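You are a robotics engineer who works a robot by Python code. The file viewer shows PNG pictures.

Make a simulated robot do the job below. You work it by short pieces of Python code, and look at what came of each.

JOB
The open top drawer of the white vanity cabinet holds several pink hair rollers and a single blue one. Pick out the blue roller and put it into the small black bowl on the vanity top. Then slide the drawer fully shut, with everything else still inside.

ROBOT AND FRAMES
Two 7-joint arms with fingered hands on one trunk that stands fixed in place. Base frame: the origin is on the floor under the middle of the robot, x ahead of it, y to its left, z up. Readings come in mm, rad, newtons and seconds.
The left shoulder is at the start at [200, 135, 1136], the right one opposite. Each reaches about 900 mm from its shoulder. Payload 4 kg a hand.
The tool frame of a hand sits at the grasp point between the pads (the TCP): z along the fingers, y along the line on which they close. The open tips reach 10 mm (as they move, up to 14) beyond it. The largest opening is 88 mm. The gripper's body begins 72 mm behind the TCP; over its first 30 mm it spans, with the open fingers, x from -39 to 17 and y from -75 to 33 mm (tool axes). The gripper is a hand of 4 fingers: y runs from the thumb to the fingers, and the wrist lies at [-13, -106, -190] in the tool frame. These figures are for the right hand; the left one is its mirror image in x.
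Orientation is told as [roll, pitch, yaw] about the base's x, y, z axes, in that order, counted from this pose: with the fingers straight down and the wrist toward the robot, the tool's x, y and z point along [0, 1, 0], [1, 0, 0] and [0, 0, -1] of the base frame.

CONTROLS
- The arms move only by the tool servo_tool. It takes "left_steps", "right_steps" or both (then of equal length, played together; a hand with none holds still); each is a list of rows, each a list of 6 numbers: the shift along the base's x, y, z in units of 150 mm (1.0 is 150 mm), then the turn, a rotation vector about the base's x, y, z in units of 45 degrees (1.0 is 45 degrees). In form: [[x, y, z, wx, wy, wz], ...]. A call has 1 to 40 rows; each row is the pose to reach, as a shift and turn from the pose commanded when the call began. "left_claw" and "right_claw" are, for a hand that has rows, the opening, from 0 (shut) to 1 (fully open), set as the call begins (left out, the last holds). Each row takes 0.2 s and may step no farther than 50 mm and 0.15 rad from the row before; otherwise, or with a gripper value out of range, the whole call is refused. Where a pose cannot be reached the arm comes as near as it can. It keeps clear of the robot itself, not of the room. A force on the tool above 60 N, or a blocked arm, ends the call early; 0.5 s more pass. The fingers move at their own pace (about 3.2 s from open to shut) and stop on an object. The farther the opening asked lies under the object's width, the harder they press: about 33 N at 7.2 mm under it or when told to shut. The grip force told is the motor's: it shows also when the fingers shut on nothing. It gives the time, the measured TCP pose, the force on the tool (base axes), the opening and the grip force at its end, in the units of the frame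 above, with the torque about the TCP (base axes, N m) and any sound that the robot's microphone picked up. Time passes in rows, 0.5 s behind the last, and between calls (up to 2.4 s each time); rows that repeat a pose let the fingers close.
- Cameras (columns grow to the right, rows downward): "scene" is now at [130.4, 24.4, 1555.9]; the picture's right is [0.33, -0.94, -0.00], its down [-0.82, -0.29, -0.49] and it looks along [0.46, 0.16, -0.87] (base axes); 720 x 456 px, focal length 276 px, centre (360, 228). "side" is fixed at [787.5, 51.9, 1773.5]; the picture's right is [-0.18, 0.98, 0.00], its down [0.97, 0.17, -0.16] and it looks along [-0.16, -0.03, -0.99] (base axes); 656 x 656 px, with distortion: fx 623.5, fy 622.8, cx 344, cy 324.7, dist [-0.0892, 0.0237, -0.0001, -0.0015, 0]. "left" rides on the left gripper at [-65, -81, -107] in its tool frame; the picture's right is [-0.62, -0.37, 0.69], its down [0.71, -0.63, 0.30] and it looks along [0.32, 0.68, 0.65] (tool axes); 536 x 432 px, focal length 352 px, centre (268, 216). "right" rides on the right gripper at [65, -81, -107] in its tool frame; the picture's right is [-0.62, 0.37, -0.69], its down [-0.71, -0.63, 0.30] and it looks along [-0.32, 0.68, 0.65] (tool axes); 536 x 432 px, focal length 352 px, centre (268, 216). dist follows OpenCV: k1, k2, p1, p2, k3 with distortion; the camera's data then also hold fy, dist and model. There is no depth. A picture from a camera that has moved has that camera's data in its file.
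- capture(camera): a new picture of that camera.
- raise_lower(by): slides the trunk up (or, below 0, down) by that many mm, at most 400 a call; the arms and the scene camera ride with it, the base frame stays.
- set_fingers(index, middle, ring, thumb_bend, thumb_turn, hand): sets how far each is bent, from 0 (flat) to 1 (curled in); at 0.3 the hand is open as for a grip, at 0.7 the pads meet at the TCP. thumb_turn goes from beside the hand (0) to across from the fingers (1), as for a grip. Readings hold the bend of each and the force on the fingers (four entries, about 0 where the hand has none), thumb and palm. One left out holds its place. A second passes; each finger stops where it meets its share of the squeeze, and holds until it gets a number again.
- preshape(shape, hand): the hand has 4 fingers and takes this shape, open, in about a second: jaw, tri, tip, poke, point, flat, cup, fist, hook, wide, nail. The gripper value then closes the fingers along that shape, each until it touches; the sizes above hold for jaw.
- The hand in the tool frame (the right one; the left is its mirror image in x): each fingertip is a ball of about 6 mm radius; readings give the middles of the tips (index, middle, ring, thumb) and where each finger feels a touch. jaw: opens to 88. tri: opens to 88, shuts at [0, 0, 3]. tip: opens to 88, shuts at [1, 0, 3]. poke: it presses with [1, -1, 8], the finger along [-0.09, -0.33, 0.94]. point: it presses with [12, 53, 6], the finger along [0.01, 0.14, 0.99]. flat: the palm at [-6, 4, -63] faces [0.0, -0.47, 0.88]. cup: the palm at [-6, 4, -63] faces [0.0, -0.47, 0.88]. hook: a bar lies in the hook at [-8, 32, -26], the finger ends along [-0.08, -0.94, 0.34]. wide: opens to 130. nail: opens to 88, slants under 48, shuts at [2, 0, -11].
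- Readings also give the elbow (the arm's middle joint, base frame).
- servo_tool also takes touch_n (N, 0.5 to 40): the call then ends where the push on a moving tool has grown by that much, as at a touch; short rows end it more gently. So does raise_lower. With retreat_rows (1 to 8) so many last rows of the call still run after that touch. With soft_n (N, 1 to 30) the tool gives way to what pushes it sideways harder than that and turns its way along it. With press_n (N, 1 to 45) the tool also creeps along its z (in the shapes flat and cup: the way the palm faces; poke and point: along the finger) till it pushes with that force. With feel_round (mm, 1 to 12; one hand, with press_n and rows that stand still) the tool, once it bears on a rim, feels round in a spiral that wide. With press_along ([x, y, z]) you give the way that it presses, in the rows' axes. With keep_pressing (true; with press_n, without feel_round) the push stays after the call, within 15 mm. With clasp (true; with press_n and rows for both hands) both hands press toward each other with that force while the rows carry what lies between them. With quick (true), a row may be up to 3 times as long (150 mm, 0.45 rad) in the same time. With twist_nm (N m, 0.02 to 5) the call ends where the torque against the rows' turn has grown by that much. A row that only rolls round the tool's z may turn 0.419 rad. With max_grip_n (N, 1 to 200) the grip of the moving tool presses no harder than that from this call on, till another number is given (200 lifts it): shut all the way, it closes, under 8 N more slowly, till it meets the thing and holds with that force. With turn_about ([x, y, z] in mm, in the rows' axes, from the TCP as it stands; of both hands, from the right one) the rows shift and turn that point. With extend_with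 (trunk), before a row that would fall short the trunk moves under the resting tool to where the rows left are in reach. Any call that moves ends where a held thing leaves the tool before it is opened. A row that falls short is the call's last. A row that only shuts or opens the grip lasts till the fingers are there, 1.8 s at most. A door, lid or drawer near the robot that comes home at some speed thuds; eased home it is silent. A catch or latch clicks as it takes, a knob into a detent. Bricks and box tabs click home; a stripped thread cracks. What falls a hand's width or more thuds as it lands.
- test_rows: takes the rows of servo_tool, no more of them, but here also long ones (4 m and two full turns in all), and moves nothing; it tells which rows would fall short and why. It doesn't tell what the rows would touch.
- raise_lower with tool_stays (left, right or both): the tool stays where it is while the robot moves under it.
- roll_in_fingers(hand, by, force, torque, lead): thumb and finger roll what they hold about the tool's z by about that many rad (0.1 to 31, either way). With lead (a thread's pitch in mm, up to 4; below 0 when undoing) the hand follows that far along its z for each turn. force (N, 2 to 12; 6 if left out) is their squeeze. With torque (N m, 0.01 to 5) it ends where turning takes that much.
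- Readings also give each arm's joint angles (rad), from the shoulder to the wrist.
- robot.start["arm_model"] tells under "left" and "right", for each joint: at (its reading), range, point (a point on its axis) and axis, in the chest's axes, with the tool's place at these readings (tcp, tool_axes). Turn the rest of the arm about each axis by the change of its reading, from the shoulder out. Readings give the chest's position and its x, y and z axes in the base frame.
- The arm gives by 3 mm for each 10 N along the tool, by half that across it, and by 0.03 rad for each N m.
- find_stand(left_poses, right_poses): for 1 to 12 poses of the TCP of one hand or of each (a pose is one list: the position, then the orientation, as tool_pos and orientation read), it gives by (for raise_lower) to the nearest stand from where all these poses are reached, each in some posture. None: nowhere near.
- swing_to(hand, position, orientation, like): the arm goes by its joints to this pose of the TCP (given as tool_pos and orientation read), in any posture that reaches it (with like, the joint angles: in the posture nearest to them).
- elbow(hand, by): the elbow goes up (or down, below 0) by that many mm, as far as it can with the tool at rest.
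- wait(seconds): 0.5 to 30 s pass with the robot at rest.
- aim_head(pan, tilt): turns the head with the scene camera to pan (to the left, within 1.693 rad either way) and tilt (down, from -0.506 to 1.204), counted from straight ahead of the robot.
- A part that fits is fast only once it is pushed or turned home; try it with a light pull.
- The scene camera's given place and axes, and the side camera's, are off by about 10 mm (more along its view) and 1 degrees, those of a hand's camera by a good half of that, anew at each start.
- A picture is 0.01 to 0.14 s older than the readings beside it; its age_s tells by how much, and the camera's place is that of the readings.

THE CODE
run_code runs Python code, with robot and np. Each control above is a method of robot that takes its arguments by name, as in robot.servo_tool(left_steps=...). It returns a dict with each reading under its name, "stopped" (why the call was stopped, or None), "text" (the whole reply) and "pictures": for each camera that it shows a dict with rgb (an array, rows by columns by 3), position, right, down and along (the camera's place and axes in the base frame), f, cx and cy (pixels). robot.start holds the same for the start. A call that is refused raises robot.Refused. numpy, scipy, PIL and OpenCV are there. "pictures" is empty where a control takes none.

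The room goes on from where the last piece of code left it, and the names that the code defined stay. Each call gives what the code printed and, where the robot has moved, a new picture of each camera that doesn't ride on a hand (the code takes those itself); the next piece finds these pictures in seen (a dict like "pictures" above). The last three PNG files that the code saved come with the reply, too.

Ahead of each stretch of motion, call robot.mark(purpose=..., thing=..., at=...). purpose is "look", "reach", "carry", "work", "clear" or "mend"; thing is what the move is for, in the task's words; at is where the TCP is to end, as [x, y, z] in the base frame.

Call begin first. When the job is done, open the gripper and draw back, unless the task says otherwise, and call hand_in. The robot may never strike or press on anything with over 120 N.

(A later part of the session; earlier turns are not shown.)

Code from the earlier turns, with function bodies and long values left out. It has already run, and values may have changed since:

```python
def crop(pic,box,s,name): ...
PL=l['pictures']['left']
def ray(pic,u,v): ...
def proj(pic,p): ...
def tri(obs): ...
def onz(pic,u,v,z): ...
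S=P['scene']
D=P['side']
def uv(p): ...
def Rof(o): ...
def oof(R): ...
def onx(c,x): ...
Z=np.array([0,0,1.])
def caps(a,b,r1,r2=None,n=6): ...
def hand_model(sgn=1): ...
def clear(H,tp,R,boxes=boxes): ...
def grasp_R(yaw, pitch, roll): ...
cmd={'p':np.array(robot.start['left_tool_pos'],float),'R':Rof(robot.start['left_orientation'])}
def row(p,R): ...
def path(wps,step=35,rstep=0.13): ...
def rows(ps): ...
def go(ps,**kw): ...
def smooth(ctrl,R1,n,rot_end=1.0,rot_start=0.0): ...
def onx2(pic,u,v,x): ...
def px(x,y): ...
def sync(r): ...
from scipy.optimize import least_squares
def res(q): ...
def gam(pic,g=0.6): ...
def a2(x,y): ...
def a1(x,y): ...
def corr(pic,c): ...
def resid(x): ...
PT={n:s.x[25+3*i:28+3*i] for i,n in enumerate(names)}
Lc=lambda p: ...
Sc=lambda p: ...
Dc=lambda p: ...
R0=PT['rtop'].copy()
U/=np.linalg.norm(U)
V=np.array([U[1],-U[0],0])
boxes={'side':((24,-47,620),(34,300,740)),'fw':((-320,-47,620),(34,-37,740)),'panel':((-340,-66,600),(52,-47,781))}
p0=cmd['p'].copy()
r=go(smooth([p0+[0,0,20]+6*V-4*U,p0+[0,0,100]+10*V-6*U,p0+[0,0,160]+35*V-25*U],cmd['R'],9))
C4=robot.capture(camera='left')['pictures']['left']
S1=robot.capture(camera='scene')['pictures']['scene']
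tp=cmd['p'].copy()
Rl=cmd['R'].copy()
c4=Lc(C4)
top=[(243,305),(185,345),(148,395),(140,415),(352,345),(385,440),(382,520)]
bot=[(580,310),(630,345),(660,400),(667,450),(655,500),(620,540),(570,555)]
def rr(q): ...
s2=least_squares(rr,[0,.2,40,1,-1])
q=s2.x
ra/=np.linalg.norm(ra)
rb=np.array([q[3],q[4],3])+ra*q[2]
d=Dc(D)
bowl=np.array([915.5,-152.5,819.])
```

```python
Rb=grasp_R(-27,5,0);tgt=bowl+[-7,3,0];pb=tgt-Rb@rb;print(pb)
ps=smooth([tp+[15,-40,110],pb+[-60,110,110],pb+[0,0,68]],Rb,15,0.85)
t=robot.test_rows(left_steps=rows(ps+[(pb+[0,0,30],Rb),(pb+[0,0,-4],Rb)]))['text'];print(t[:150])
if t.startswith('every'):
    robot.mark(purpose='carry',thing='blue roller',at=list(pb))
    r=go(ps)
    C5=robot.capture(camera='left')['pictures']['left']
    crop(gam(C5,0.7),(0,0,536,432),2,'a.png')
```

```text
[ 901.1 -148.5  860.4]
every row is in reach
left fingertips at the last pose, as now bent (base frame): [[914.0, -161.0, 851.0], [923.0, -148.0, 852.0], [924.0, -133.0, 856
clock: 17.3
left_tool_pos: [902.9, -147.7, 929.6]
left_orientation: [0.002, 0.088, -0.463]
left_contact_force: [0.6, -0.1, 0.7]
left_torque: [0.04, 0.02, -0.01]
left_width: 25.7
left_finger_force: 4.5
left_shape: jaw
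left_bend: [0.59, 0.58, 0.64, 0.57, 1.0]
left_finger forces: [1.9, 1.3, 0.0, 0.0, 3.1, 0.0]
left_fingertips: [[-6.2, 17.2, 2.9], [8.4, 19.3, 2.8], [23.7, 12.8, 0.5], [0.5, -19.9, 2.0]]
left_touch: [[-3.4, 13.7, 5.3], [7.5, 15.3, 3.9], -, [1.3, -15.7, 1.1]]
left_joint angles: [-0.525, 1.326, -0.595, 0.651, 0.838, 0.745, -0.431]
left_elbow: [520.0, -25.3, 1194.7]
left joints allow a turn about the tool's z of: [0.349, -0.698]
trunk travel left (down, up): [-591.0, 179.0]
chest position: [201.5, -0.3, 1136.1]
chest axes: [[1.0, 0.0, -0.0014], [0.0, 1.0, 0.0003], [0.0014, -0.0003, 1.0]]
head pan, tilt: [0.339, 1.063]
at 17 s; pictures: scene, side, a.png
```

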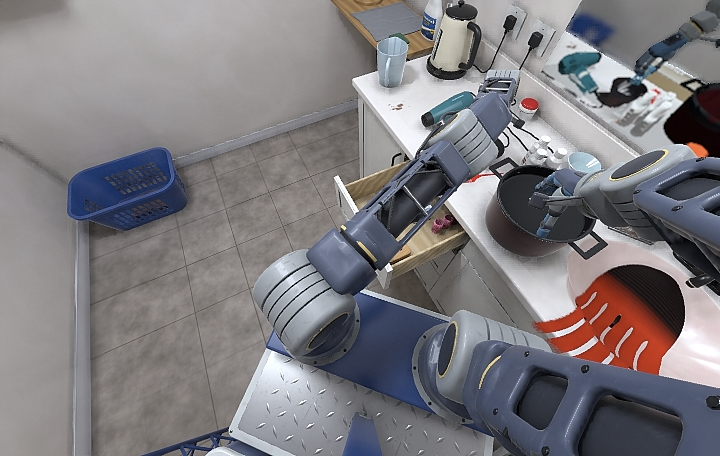

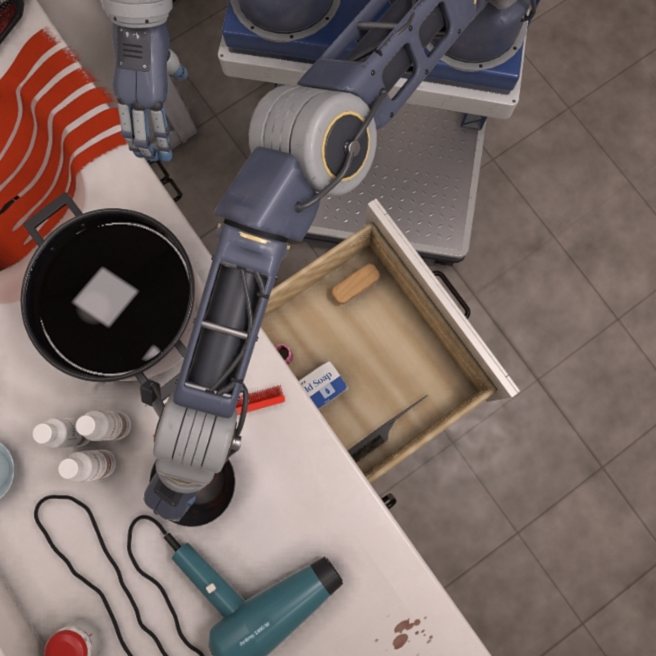

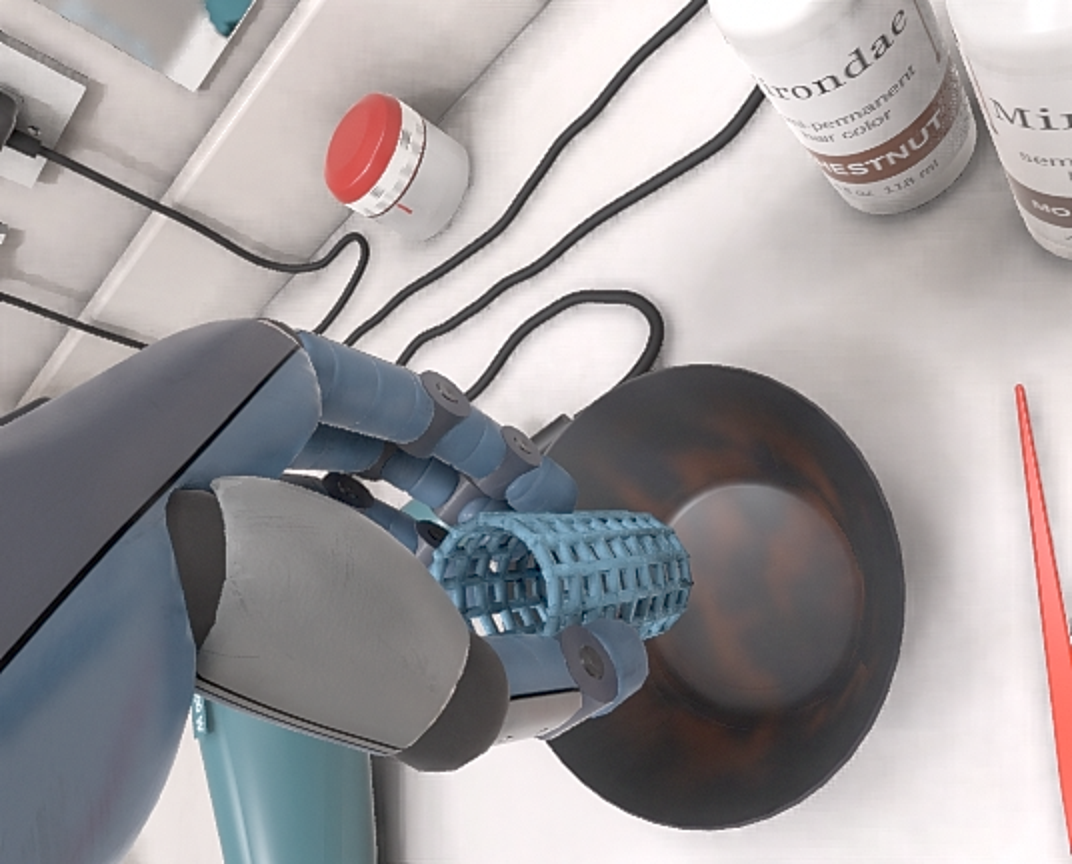

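```python
sync(r);c5=Lc(C5)
rim=np.array([onz(c5,x/2,y/2,863.4)[:2] for x,y in [(700,364),(800,400),(880,490),(905,600),(870,735),(790,810),(700,829),(610,800),(550,742),(610,393)]])
cb=least_squares(lambda q:np.linalg.norm(rim-q[:2],axis=1)-q[2],[915,-152,62]).x
fl=tri([(c5,755/2,596/2),(Dc(D),130+281/4,330+599/4)])
print(cb,fl,tri([(c5,1019/2,385/2),(Dc(D),130+93/4,330+421/4)]))
if np.linalg.norm(cb[:2]-bowl[:2])<8 and abs(fl[0][2]-819)<10:
    r=go(path([(pb+[0,0,20],Rb,17)]));sync(r)
    r=go(path([(pb+[0,0,-7],Rb,2.5)]),touch_n=1.5)
    C6=robot.capture(camera='left')['pictures']['left']
    crop(gam(C6,0.7),(0,0,536,432),2,'a.png')
```

```text
[ 917.3 -147.3   64.1] (array([ 913. , -150.3,  817.4]), [array([-2.2, -4.1]), array([ 1.6, -1.2])]) (array([ 861.5, -234.4,  823.8]), [array([-0.2, -2.6]), array([ 1. , -0.1])])
clock: 18.4
left_tool_pos: [899.7, -149.2, 879.0]
left_orientation: [0.002, 0.086, -0.473]
left_contact_force: [0.3, -0.2, 0.0]
left_torque: [0.0, 0.02, -0.03]
left_width: 25.7
left_finger_force: 4.3
left_shape: jaw
left_bend: [0.59, 0.58, 0.64, 0.57, 1.0]
left_finger forces: [1.8, 1.3, 0.1, 0.1, 3.2, 0.1]
left_fingertips: [[-6.2, 17.2, 2.9], [8.4, 19.3, 2.8], [23.7, 12.8, 0.5], [0.5, -19.9, 2.0]]
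left_touch: [[-2.4, 14.7, 3.8], [8.5, 14.1, 3.8], -, [0.7, -16.5, 1.1]]
left_joint angles: [-0.513, 1.4, -0.553, 0.641, 0.846, 0.672, -0.463]
left_elbow: [523.7, -24.4, 1165.6]
left joints allow a turn about the tool's z of: [0.349, -0.698]
trunk travel left (down, up): [-591.0, 179.0]
chest position: [201.5, -0.3, 1136.1]
chest axes: [[1.0, 0.0, -0.0014], [0.0, 1.0, 0.0003], [0.0014, -0.0003, 1.0]]
head pan, tilt: [0.339, 1.063]
clock: 20.7
left_tool_pos: [901.8, -147.3, 862.7]
left_orientation: [0.002, 0.086, -0.473]
left_contact_force: [-0.5, 0.8, 0.0]
left_torque: [0.01, -0.01, 0.03]
left_width: 23.6
left_finger_force: 4.2
left_shape: jaw
left_bend: [0.61, 0.58, 0.65, 0.59, 1.0]
left_finger forces: [1.8, 2.3, 0.0, 0.0, 3.6, 0.1]
left_fingertips: [[-4.2, 16.2, 3.2], [9.3, 19.0, 4.2], [22.9, 12.1, 0.1], [-0.1, -18.9, 2.3]]
left_touch: [[-2.0, 11.2, 3.7], [8.1, 14.3, 3.8], -, [1.3, -15.1, 2.1]]
left_joint angles: [-0.501, 1.44, -0.55, 0.602, 0.841, 0.665, -0.452]
left_elbow: [524.6, -21.5, 1151.9]
left joints allow a turn about the tool's z of: [0.175, -0.698]
trunk travel left (down, up): [-592.0, 178.0]
chest position: [201.5, -0.3, 1136.0]
chest axes: [[1.0, 0.0, -0.0014], [0.0, 1.0, 0.0003], [0.0014, -0.0003, 1.0]]
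head pan, tilt: [0.339, 1.063]
stopped in row 9 (left hand): the force on the tool changed by as much as was asked; the commanded pose now lies on the row's line, as far along as the tool got
at 21 s; pictures: scene, side, a.png
```

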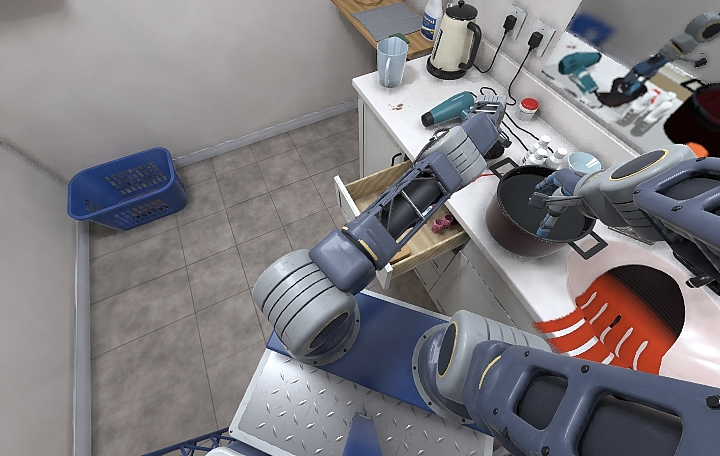

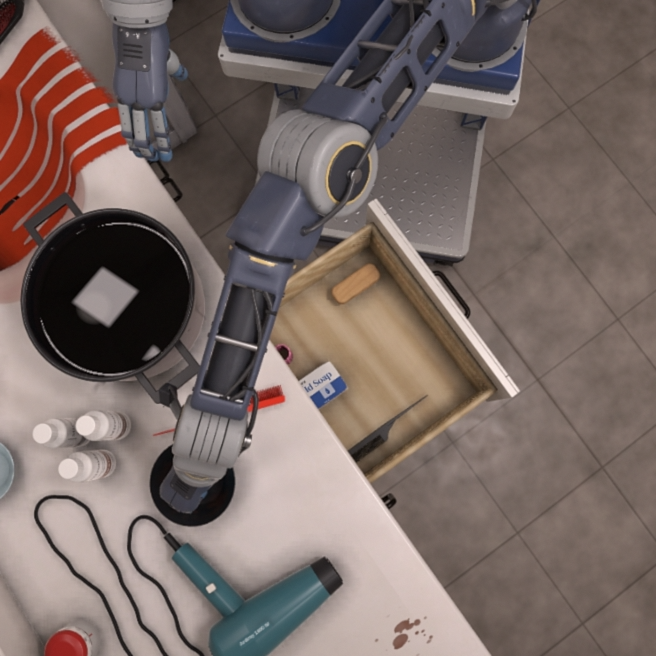

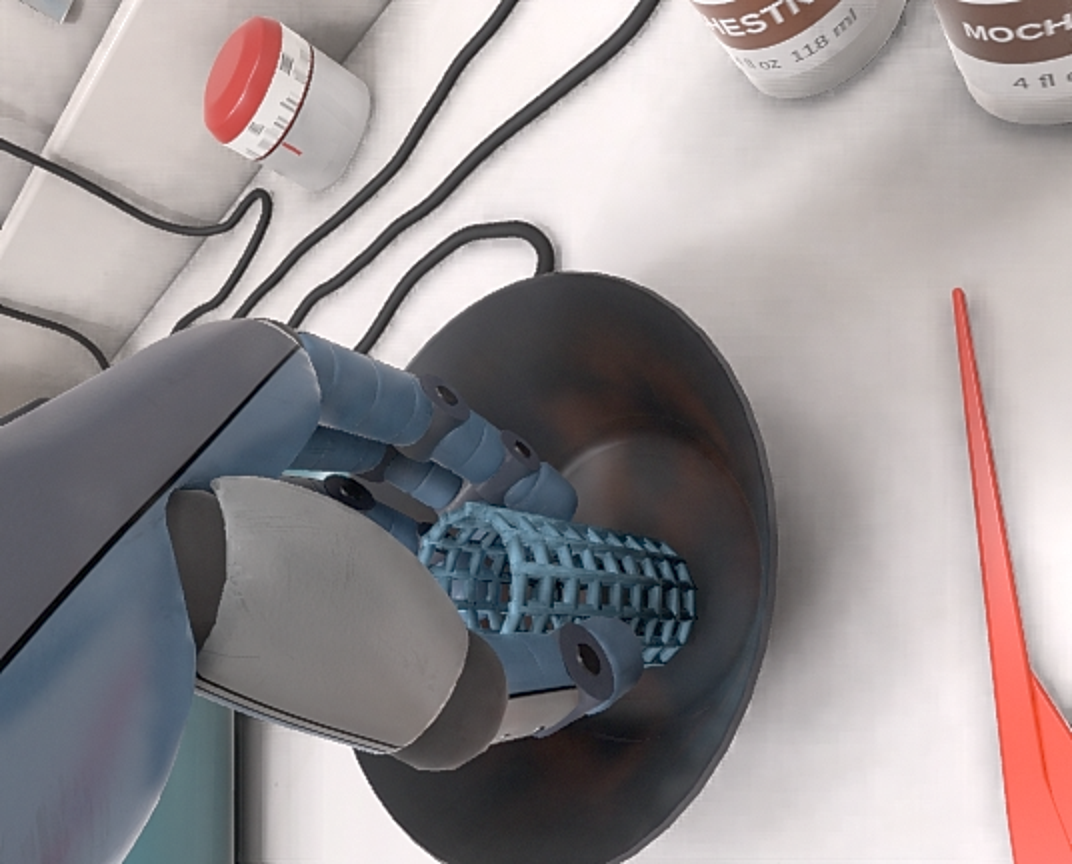

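```python
sync(r)
up=cmd['p']+[-6,3,62]
robot.mark(purpose='clear',thing='blue roller',at=list(up))
r=go([(cmd['p'],cmd['R'])],left_claw=0.53,max_grip_n=200)
if r['left_width']>42:
    r=go(path([(cmd['p']+[0,0,28],cmd['R'],10),(up,cmd['R'],18)]))
C7=robot.capture(camera='left')['pictures']['left']
crop(gam(C7,0.7),(0,0,536,432),2,'a.png')
print('edge',uv(onz(Dc(D),130+530/4,330,813)),uv(onz(Dc(D),130+1040/4,330+722/4,813)),uv(PT['handleL']),uv(PT['handleR']),uv(PT['front_out']),uv(PT['frontR_out']))
```

```text
clock: 21.9
left_tool_pos: [901.9, -147.4, 862.9]
left_orientation: [0.002, 0.086, -0.473]
left_contact_force: [-0.5, 0.1, 0.2]
left_mean force: [0.05, 0.07, -0.06]
left_torque: [-0.03, 0.0, 0.0]
left_width: 46.0
left_finger_force: 0.0
left_shape: jaw
left_bend: [0.49, 0.48, 0.48, 0.5, 1.0]
left_finger forces: [0.1, 0.1, 0.1, 0.0, 0.1, 0.1]
left_fingertips: [[-4.9, 29.0, 2.6], [9.2, 29.8, 5.0], [22.7, 30.1, 1.3], [0.4, -30.3, 2.0]]
left_joint angles: [-0.501, 1.44, -0.55, 0.602, 0.841, 0.665, -0.452]
left_elbow: [524.6, -21.5, 1151.9]
left joints allow a turn about the tool's z of: [0.175, -0.698]
trunk travel left (down, up): [-592.0, 178.0]
chest position: [201.5, -0.3, 1136.1]
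chest axes: [[1.0, 0.0, -0.0014], [0.0, 1.0, 0.0003], [0.0014, -0.0003, 1.0]]
head pan, tilt: [0.339, 1.063]
clock: 23.2
left_tool_pos: [894.4, -144.8, 926.2]
left_orientation: [0.003, 0.084, -0.473]
left_contact_force: [0.1, 0.2, 0.5]
left_torque: [0.05, -0.02, -0.01]
left_width: 45.7
left_finger_force: 0.1
left_shape: jaw
left_bend: [0.49, 0.48, 0.48, 0.49, 1.0]
left_finger forces: [0.0, 0.0, 0.0, 0.0, 0.0, 0.1]
left_fingertips: [[-4.9, 29.0, 2.6], [9.2, 29.8, 5.0], [22.7, 30.1, 1.3], [0.4, -30.3, 2.0]]
left_joint angles: [-0.531, 1.279, -0.536, 0.752, 0.819, 0.688, -0.487]
left_elbow: [514.1, -27.7, 1210.0]
left joints allow a turn about the tool's z of: [0.349, -0.873]
trunk travel left (down, up): [-592.0, 178.0]
chest position: [201.5, -0.3, 1136.0]
chest axes: [[1.0, 0.0, -0.0014], [0.0, 1.0, 0.0003], [0.0014, -0.0003, 1.0]]
head pan, tilt: [0.339, 1.063]
edge [-262.1  216.   813. ] [ 78.  213.1 813. ] [-102.6  -98.7  689.9] [-189.9  -98.6  690.7] [ 52.9 -65.8 778.5] [-344.6  -65.   781.9]
at 23 s; pictures: scene, side, a.png
```

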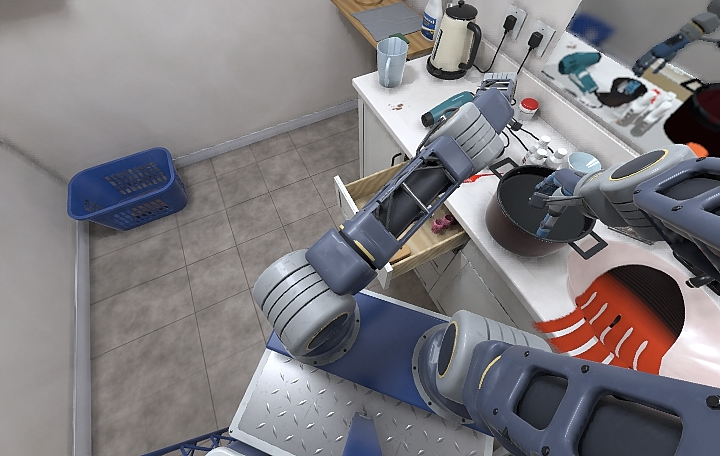

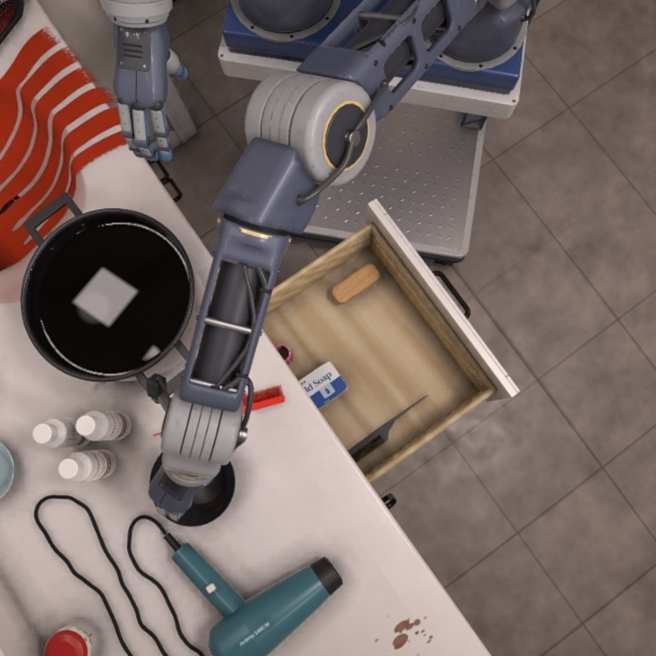

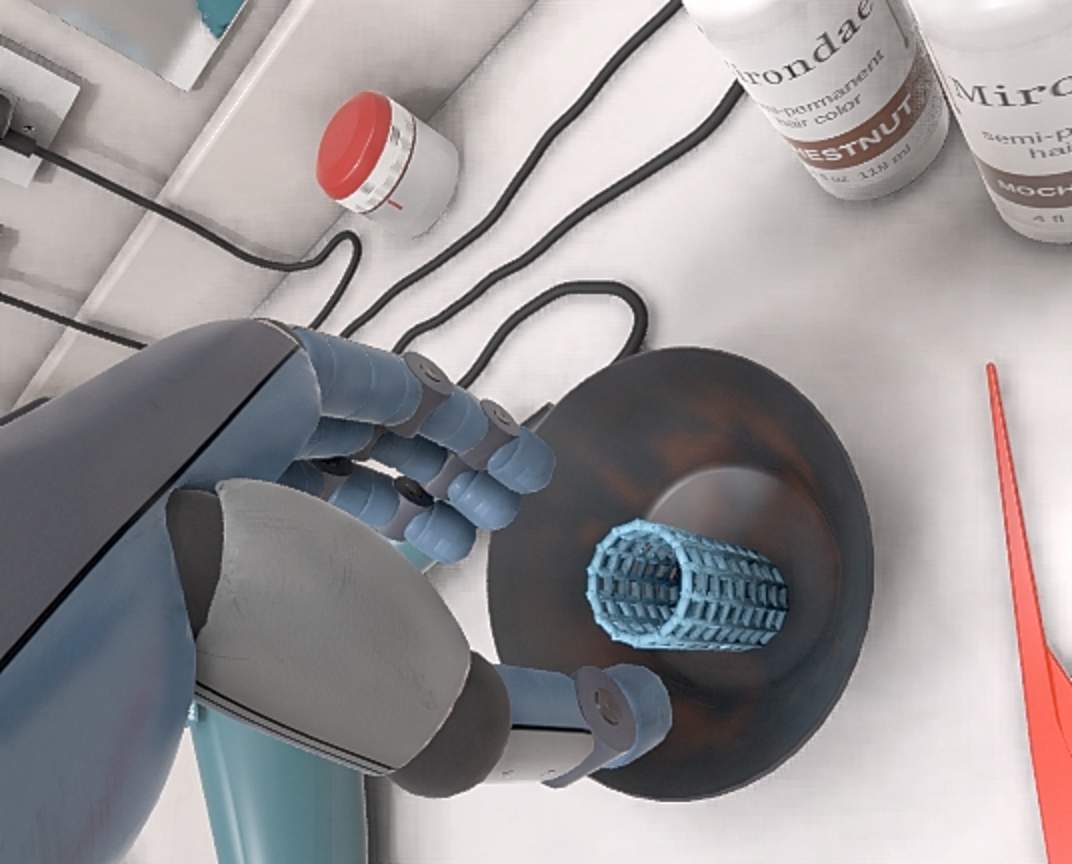

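```python
sync(r)
def W(u,v,z): return np.array([R0[0],R0[1],0])+u*U+v*V+z*Z
Rp=grasp_R(-45,-38,0);tipm=np.array([9.2,50,2.])
def tcp_for(vsurf): return W(-146,vsurf-6,727)-Rp@tipm
p1=tcp_for(-78);print(p1,uv(p1),uv(cmd['p']))
ps=smooth([W(-110,120,965),W(-150,-200,960),W(-155,-215,740),p1],Rp,26,0.85,0.15)
Ho=hand_model(1)
v=caps((0,-50,1),(-3,-36,-44),7,9)+caps((-3,-36,-44),(-5,-23,-78),10,13);Ho['thumb']=(np.array([p for p,_ in v]),np.array([x for _,x in v]))
v=sum([caps((x,50,2),(x,52,-31),7,8)+caps((x,52,-31),(x,24,-62),8,10) for x in (-5,9,24)],[]);Ho['fing']=(np.array([p for p,_ in v]),np.array([x for _,x in v]))
print(uv(PT['pothandle']),uv(PT['pothandle2']))
bx=dict(boxes);bx.update(handle=((-196,-105,683),(-96,-60,697)),counter=((-900,213,780),(480,700,816)),pot=((-550,230,815),(-235,480,935)),roller=((-150,395,815),(-105,435,882)))
for p,R in ps:
    c=clear(Ho,p,R,bx);print(uv(p),min(c,key=c.get),min(c.values()))
push=[(tcp_for(v_),Rp) for v_ in np.linspace(-40,260,8)]
print(robot.test_rows(left_steps=rows(ps+push))['text'])
```

```text
[506.6 213.3 697.8] [-155.2 -124.6  697.8] [-134.   402.8  926.2]
[-235.3  387.8  933.9] [-240.5  311.8  930.8]
[-132.8  387.3  928.3] fing 33.1
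[-131.5  368.7  930.6] fing 35.4
[-130.2  347.4  933. ] fing 37.8
[-129.1  323.6  935.5] fing 45.4
[-128.1  297.5  937.8] fing 62.5
[-127.4  269.3  939.8] fing 86.3
[-127.   239.3  941.3] thumb 94.6
[-127.   207.9  942.1] fing 109.4
[-127.3  175.1  942.1] fing 108.4
[-127.9  141.4  941. ] fing 113.3
[-128.9  106.9  938.6] fing 126.8
[-130.3   72.2  934.7] fing 147.1
[-132.    37.4  928.9] thumb 130.9
[-134.     3.1  921. ] thumb 115.4
[-136.3  -30.3  910.7] thumb 103.2
[-138.9  -62.1  897.7] thumb 95.8
[-141.6  -91.6  881.6] thumb 95.8
[-144.3 -117.9  862.3] fing 98.2
[-147.  -139.7  839.7] fing 83.1
[-149.5 -155.6  814.5] fing 70.8
[-151.6 -164.5  787.8] fing 61.2
[-153.2 -166.1  761.8] fing 53.3
[-154.2 -160.9  738.4] fing 47.3
[-154.8 -150.8  719.6] fing 37.2
[-155.1 -137.9  706.1] fing 24.3
[-155.2 -124.6  697.8] fing 11.0
every row is in reach
left fingertips at the last pose, as now bent (base frame): [[760.0, -47.0, 712.0], [771.0, -38.0, 712.0], [780.0, -27.0, 715.0], [731.0, -11.0, 677.0]]
at 23 s; pictures: scene, side
```

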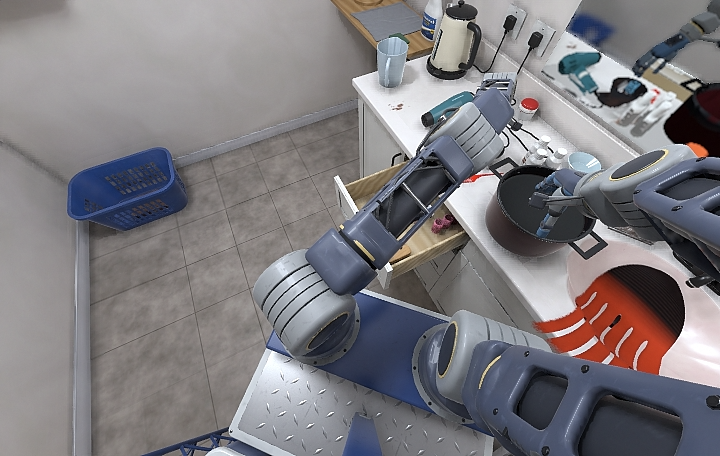

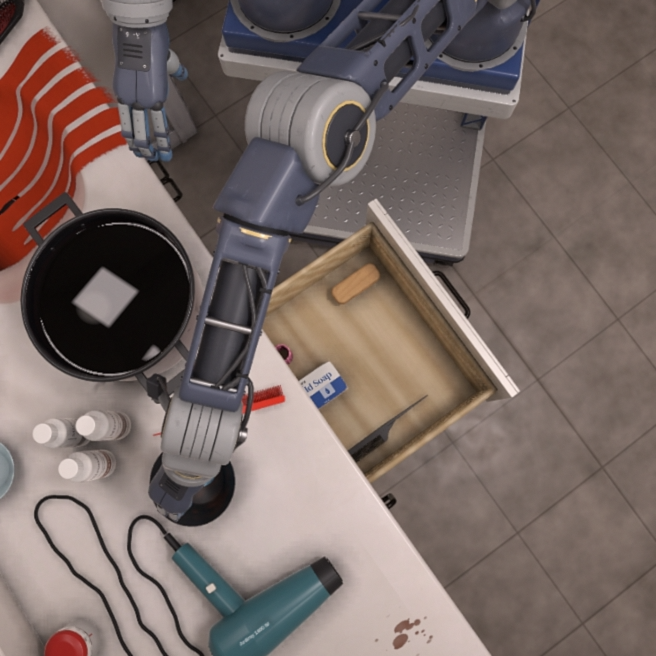

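```python
robot.mark(purpose='reach',thing='top drawer',at=list(p1))
ps=smooth([W(-115,120,955),W(-150,-175,935),W(-155,-195,745),p1],Rp,24,0.85,0.15)
print(min(min(clear(Ho,p,R,bx).values()) for p,R in ps[:-2]))
r=go(ps,left_claw=1.0)
C8=robot.capture(camera='left')['pictures']['left']
crop(gam(C8,0.9),(0,0,536,432),2,'a.png')
```

```text
32.6
clock: 28.8
left_tool_pos: [506.9, 211.1, 697.0]
left_orientation: [-0.01, -0.662, -0.783]
left_contact_force: [-0.5, -0.4, -0.5]
left_torque: [0.03, 0.01, 0.01]
left_width: 81.6
left_finger_force: 0.1
left_shape: jaw
left_bend: [0.31, 0.3, 0.3, 0.35, 0.97]
left_finger forces: [0.0, 0.1, 0.0, 0.1, 0.0, 0.0]
left_fingertips: [[-5.8, 48.0, 3.1], [8.8, 50.1, 3.0], [23.4, 51.2, 0.5], [-0.3, -50.1, 1.4]]
left_joint angles: [1.885, 1.981, 0.735, 1.906, -0.164, 0.429, -2.316]
left_elbow: [124.5, 447.1, 967.9]
left joints allow a turn about the tool's z of: [3.84, -0.524]
trunk travel left (down, up): [-592.0, 178.0]
chest position: [202.2, 0.4, 1135.2]
chest axes: [[1.0, 0.0001, -0.0009], [-0.0001, 1.0, -0.0003], [0.0009, 0.0003, 1.0]]
head pan, tilt: [0.339, 1.063]
at 30 s; pictures: scene, side, a.png
```

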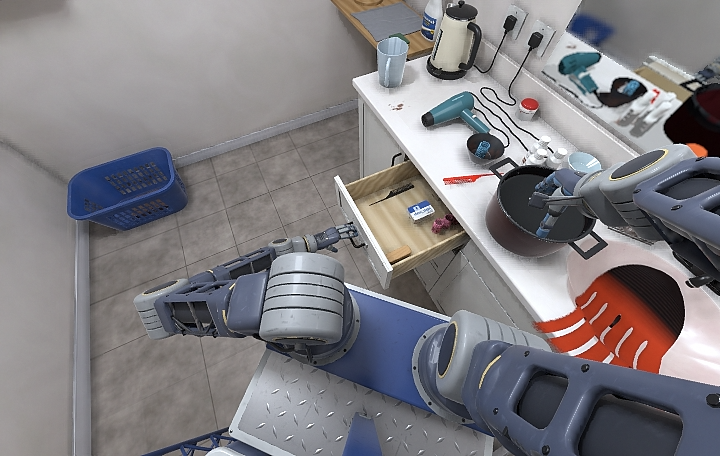

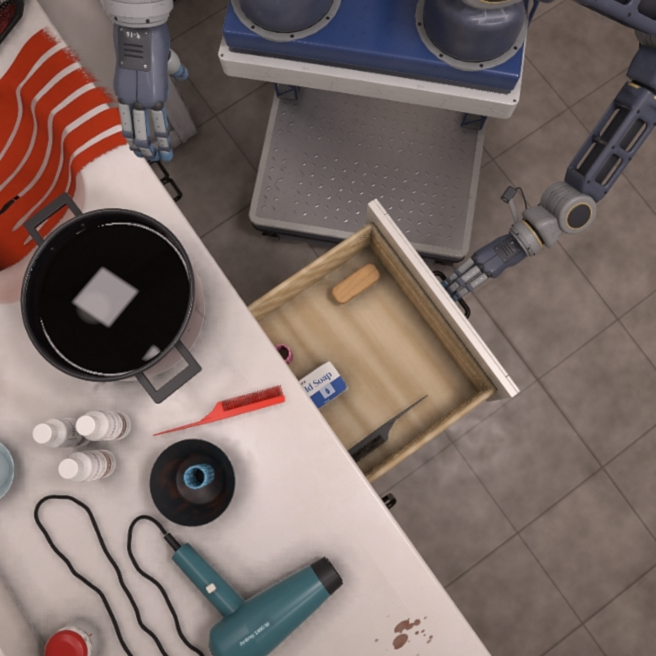

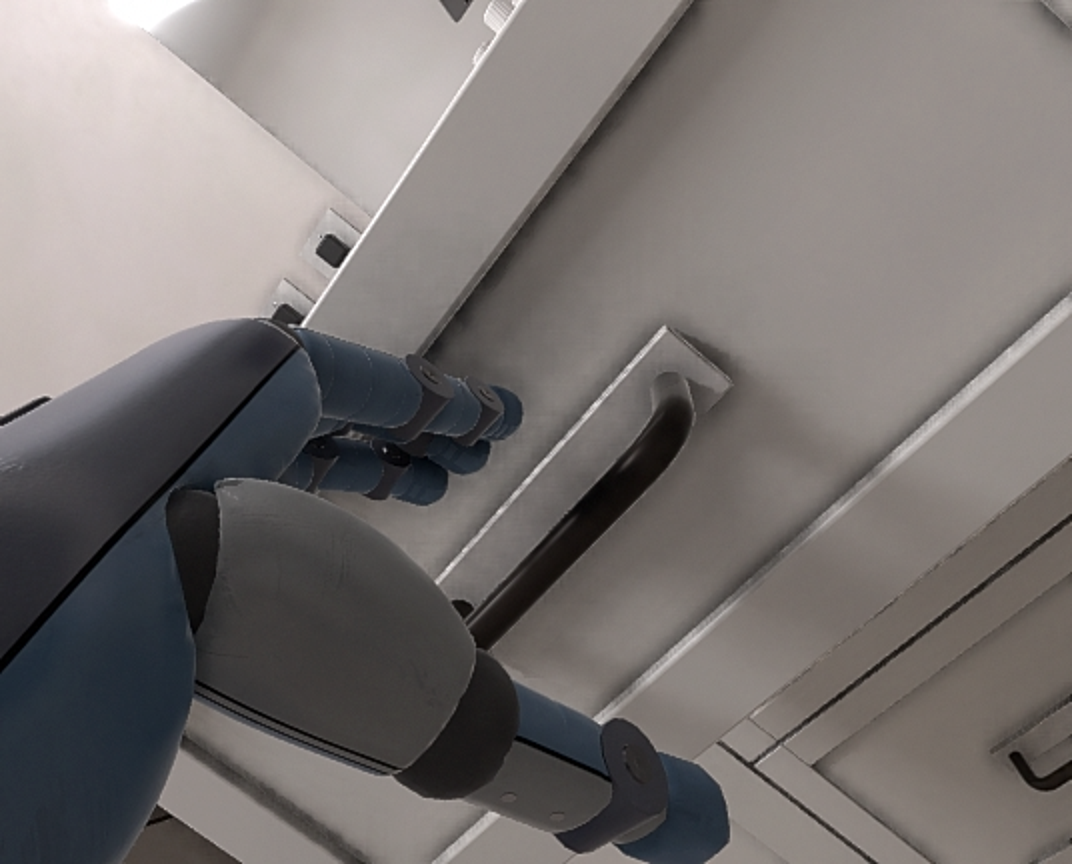

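```python
sync(r);c8=Lc(C8)
def onu(pic,x,y,u):
    o,d=ray(pic,x,y);return uv(o+d*(u-(o-R0)@U)/(d@U))
print('lower drawer corner',onu(c8,752/2,718/2,52))
robot.mark(purpose='work',thing='top drawer',at=list(tcp_for(240)))
vs=list(-77+np.cumsum([6,5,4,4,5,7,10,13]+[15]*12+[13,10,7,5]))
print(vs[-1])
ps=[(tcp_for(v_),Rp) for v_ in vs]
t=robot.test_rows(left_steps=rows(ps+[(tcp_for(220),Rp),(tcp_for(260),Rp)]))['text'];print(t[:60])
if t.startswith('every'):
    r=go(ps)
    C9=robot.capture(camera='left')['pictures']['left']
    crop(gam(C9,0.9),(0,0,536,432),2,'a.png')
```

```text
lower drawer corner [ 52.  299.6 344.6]
192
left hand would fall short: row 15, 16, 17, 18, 19, 20, 21,
at 31 s; pictures: scene, side
```

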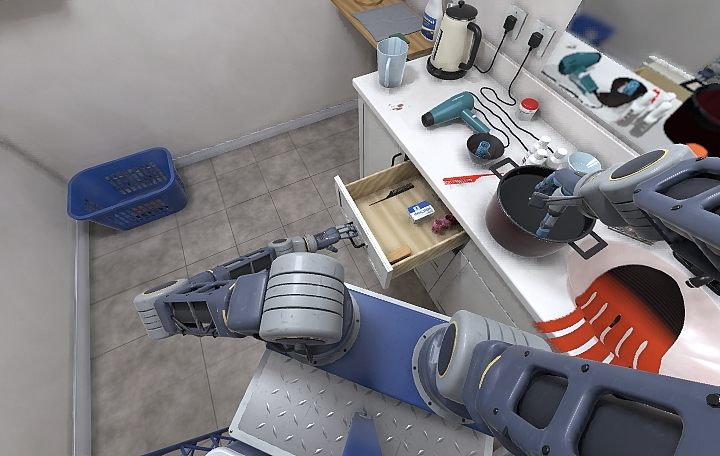

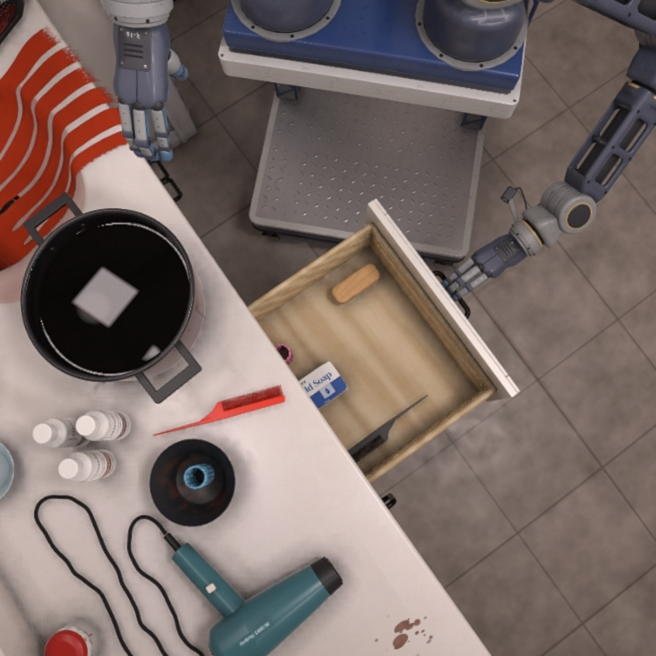

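```python
print(t)
vv=np.linspace(-65,260,22)
def pushpose(v_,yaw,pit,rol=0):
    f=np.clip((v_+77)/200,0,1)
    R=grasp_R(-45+(yaw+45)*f,-38+(pit+38)*f,rol*f)
    return (W(-146,v_-6,727)-R@tipm,R)
for a in [(-45,-38),(-45,-28),(-35,-38),(-30,-30),(-45,-20)]:
    print(a,robot.test_rows(left_steps=rows([pushpose(v_,*a) for v_ in vv]))['text'].split('\n')[0])
# cabinet face
def onv(pic,x,y,v):
    o,d=ray(pic,x,y);return uv(o+d*(v-(o-R0)@V)/(d@V))
for v_ in (230,240,250,260): print(onv(c8,752/2,718/2,v_),onv(c8,718/2,745/2,v_))
print('door handle foot',uv(tri([(Lc(PL),336+346/5,458/5),(Sc(S),320+408/5,120+168/5)])[0]))
```

```text
left hand would fall short: row 15, 16, 17, 18, 19, 20, 21, 22, 23, 24, 25, 26 (row 15: joint 2, 7 at its end (1 is at the shoulder); short by 15.0 mm and 0.0 rad; another posture of the arm reaches the last pose; with extend_with the robot looks for a place from which the rows are in reach)
left fingertips at the last pose, as now bent (base frame): [[771.0, -56.0, 725.0], [782.0, -47.0, 726.0], [791.0, -36.0, 729.0], [719.0, 3.0, 666.0]]
(-45, -38) left hand would fall short: row 10, 11, 12, 13, 14, 15, 16, 17, 18, 19, 20, 21, 22 (row 10: joint 2, 7 at its end (1 is at the shoulder); short by 9.0 mm and 0.0 rad; another posture of the arm reaches the last pose; with extend_with the robot looks for a place from which the rows are in reach)
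(-45, -28) every row is in reach
(-35, -38) left hand would fall short: row 7, 8, 9, 10, 11, 12, 13, 14, 15, 16, 17, 18, 19, 20, 21, 22 (row 7: joint 2, 7 at its end (1 is at the shoulder); short by 13.0 mm and 0.017 rad; another posture of the arm reaches the last pose; with extend_with the robot looks for a place from which the rows are in reach)
(-30, -30) left hand would fall short: row 6, 7, 8, 9, 10, 11, 12, 13, 14, 15, 16, 17, 18, 19, 20, 21, 22 (row 6: joint 2, 7 at its end (1 is at the shoulder); short by 6.0 mm and 0.017 rad; another posture of the arm reaches the last pose; with extend_with the robot looks for a place from which the rows are in reach)
(-45, -20) every row is in reach
[ 17.  230.  393.8] [ 55.7 230.  393.8]
[ 22.1 240.  386.8] [ 61.6 240.  386.7]
[ 27.1 250.  379.7] [ 67.4 250.  379.7]
[ 32.1 260.  372.6] [ 73.2 260.  372.6]
door handle foot [ 84.3 239.  722.9]
at 34 s; pictures: scene, side
```

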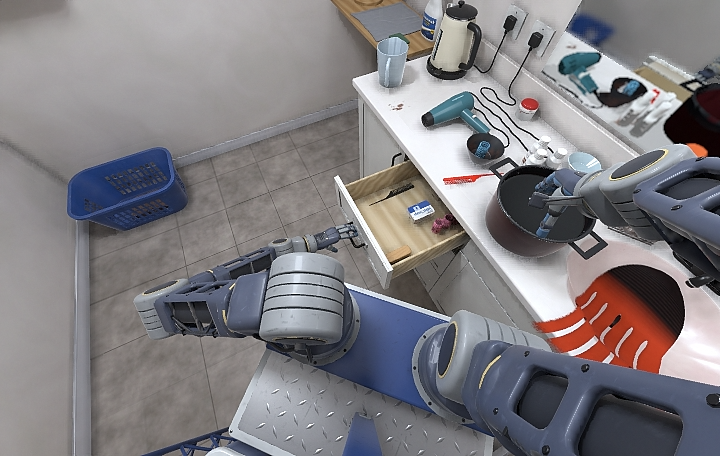

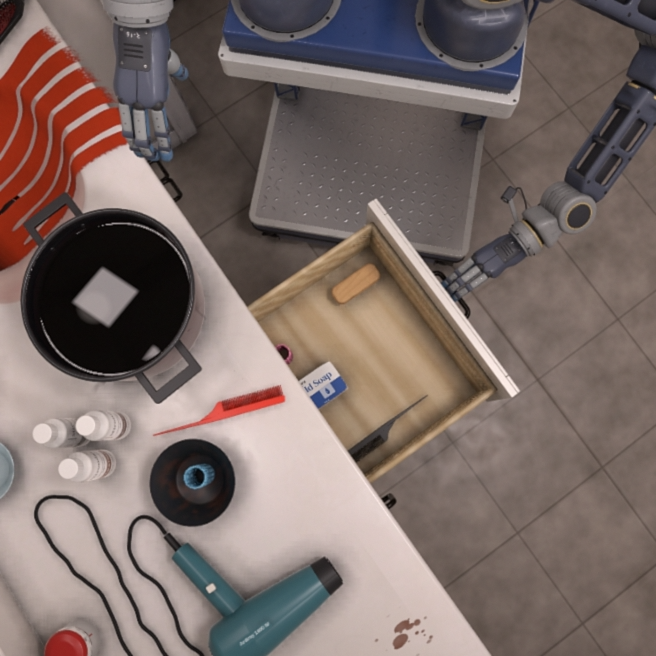

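```python
A=(-45,-27)
ps=[pushpose(v_,*A) for v_ in vs]
t=robot.test_rows(left_steps=rows(ps+[pushpose(v_,*A) for v_ in np.arange(197,260,5)]))['text'];print(t[:200])
if t.startswith('every'):
    robot.mark(purpose='work',thing='top drawer',at=list(pushpose(244,*A)[0]))
    r=go(ps)
    C9=robot.capture(camera='left')['pictures']['left']
    crop(gam(C9,0.9),(0,0,536,432),2,'a.png')
    print(uv(np.array(r['left_tool_pos'])+Rof(r['left_orientation'])@tipm))
```

```text
every row is in reach
left fingertips at the last pose, as now bent (base frame): [[768.0, -53.0, 725.0], [779.0, -45.0, 726.0], [789.0, -34.0, 729.0], [710.0, 13.0, 682.0]]
clock: 41.8
left_tool_pos: [693.9, 29.3, 705.3]
left_orientation: [0.007, -0.477, -0.787]
left_contact_force: [-1.9, 3.4, -0.2]
left_torque: [-0.09, -0.02, 0.08]
left_width: 81.5
left_finger_force: 0.2
left_shape: jaw
left_bend: [0.32, 0.3, 0.3, 0.35, 0.97]
left_finger forces: [0.0, 3.5, 0.0, 0.0, 0.0, 0.1]
left_fingertips: [[-4.8, 47.0, 3.2], [10.2, 49.2, 4.1], [23.4, 51.2, 0.5], [-0.3, -50.1, 1.4]]
left_touch: [-, [8.2, 55.7, 4.9], -, -]
left_joint angles: [1.049, 2.049, 1.047, 1.782, -0.059, -0.206, -2.058]
left_elbow: [382.7, 386.1, 956.8]
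left joints allow a turn about the tool's z of: [4.887, 0.0]
trunk travel left (down, up): [-592.0, 178.0]
chest position: [202.5, 0.3, 1135.2]
chest axes: [[1.0, 0.0, -0.0011], [0.0, 1.0, -0.0002], [0.0011, 0.0002, 1.0]]
head pan, tilt: [0.339, 1.063]
[-143.6  183.2  726.5]
at 43 s; pictures: scene, side, a.png
```

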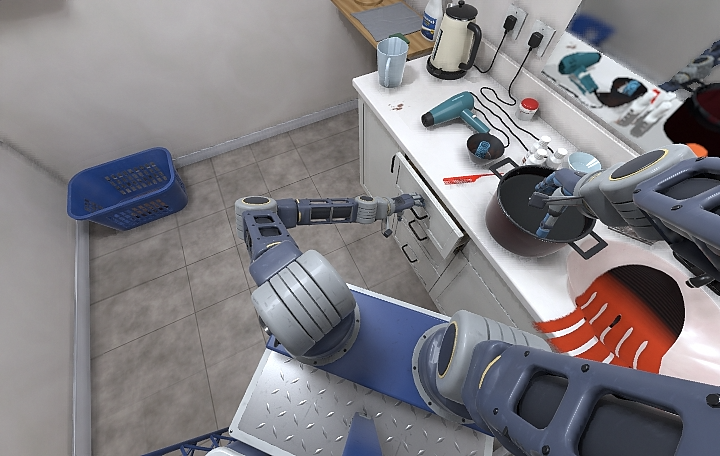

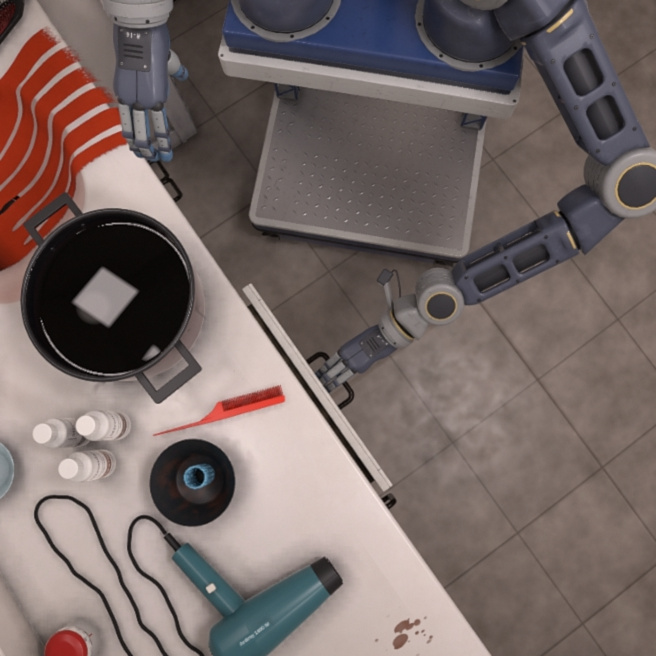

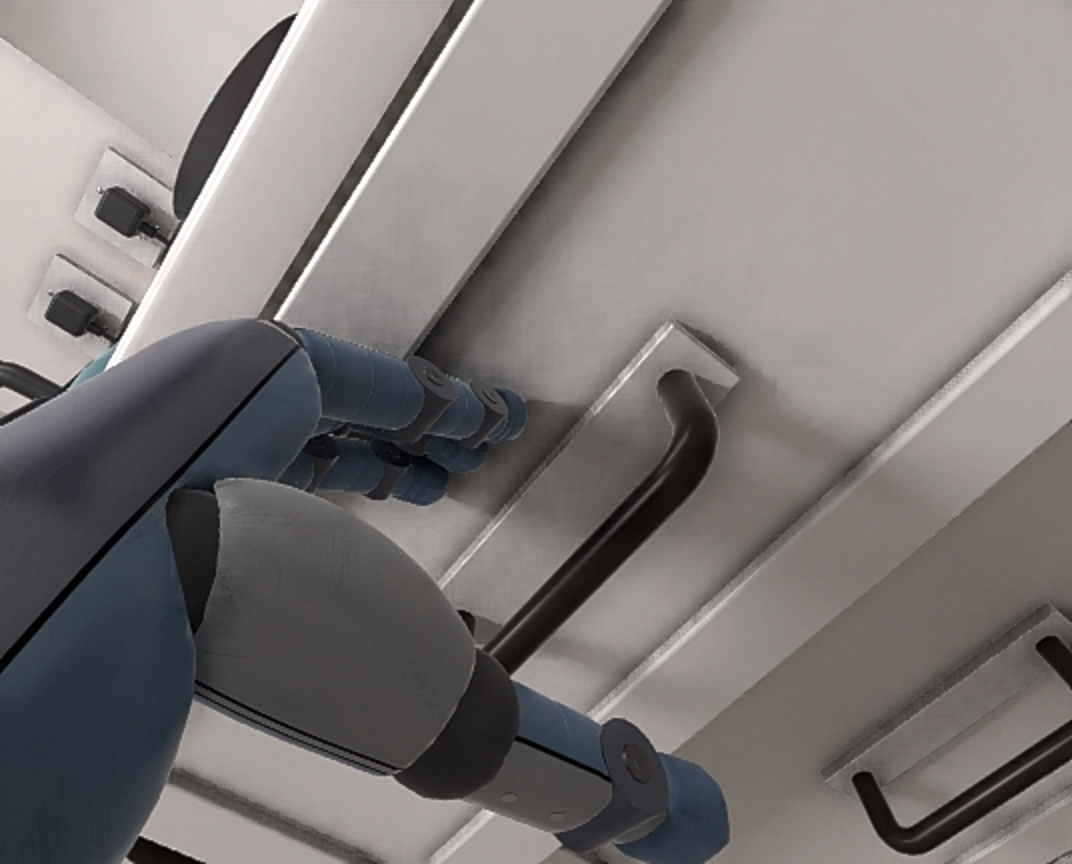

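```python
sync(r)
ps=path([(cmd['p']+40*V,cmd['R'],5),(cmd['p']+68*V,cmd['R'],2.5)])
t=robot.test_rows(left_steps=rows(ps))['text'];print(t[:200])
if t.startswith('every'):
    r=go(ps,touch_n=8)
    C9=robot.capture(camera='left')['pictures']['left']
    crop(gam(C9,0.9),(0,0,536,432),2,'a.png')
    S1=robot.capture(camera='scene')['pictures']['scene'];crop(S1,(360,130,520,300),6,'c.png')
    print(uv(np.array(r['left_tool_pos'])+Rof(r['left_orientation'])@np.array(r['left_fingertips'][1])))
```

```text
every row is in reach
left fingertips at the last pose, as now bent (base frame): [[770.0, -56.0, 725.0], [782.0, -47.0, 726.0], [791.0, -37.0, 729.0], [712.0, 10.0, 682.0]]
clock: 48.5
left_tool_pos: [728.9, -6.6, 705.8]
left_orientation: [0.011, -0.479, -0.787]
left_contact_force: [-3.8, 3.3, -0.6]
left_torque: [-0.09, -0.06, 0.01]
left_width: 81.6
left_finger_force: 0.0
left_shape: jaw
left_bend: [0.31, 0.3, 0.3, 0.35, 0.97]
left_finger forces: [0.0, 5.4, 0.0, 0.0, 0.1, 0.1]
left_fingertips: [[-5.2, 48.0, 3.0], [8.4, 50.1, 2.1], [23.4, 51.2, 0.5], [-0.3, -50.1, 1.4]]
left_touch: [-, [7.3, 55.2, 3.6], -, -]
left_joint angles: [0.902, 2.061, 1.121, 1.672, -0.026, -0.216, -2.044]
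left_elbow: [417.2, 359.5, 954.0]
left joints allow a turn about the tool's z of: [5.061, -6.283]
trunk travel left (down, up): [-591.0, 179.0]
chest position: [202.5, 0.2, 1135.0]
chest axes: [[1.0, -0.0001, -0.0011], [0.0001, 1.0, -0.0002], [0.0011, 0.0002, 1.0]]
head pan, tilt: [0.339, 1.063]
heard: thud
stopped in row 15 (left hand): the force on the tool changed by as much as was asked; the commanded pose now lies on the row's line, as far along as the tool got
[-145.1  233.4  727.1]
at 50 s; pictures: scene, side, a.png, c.png
```

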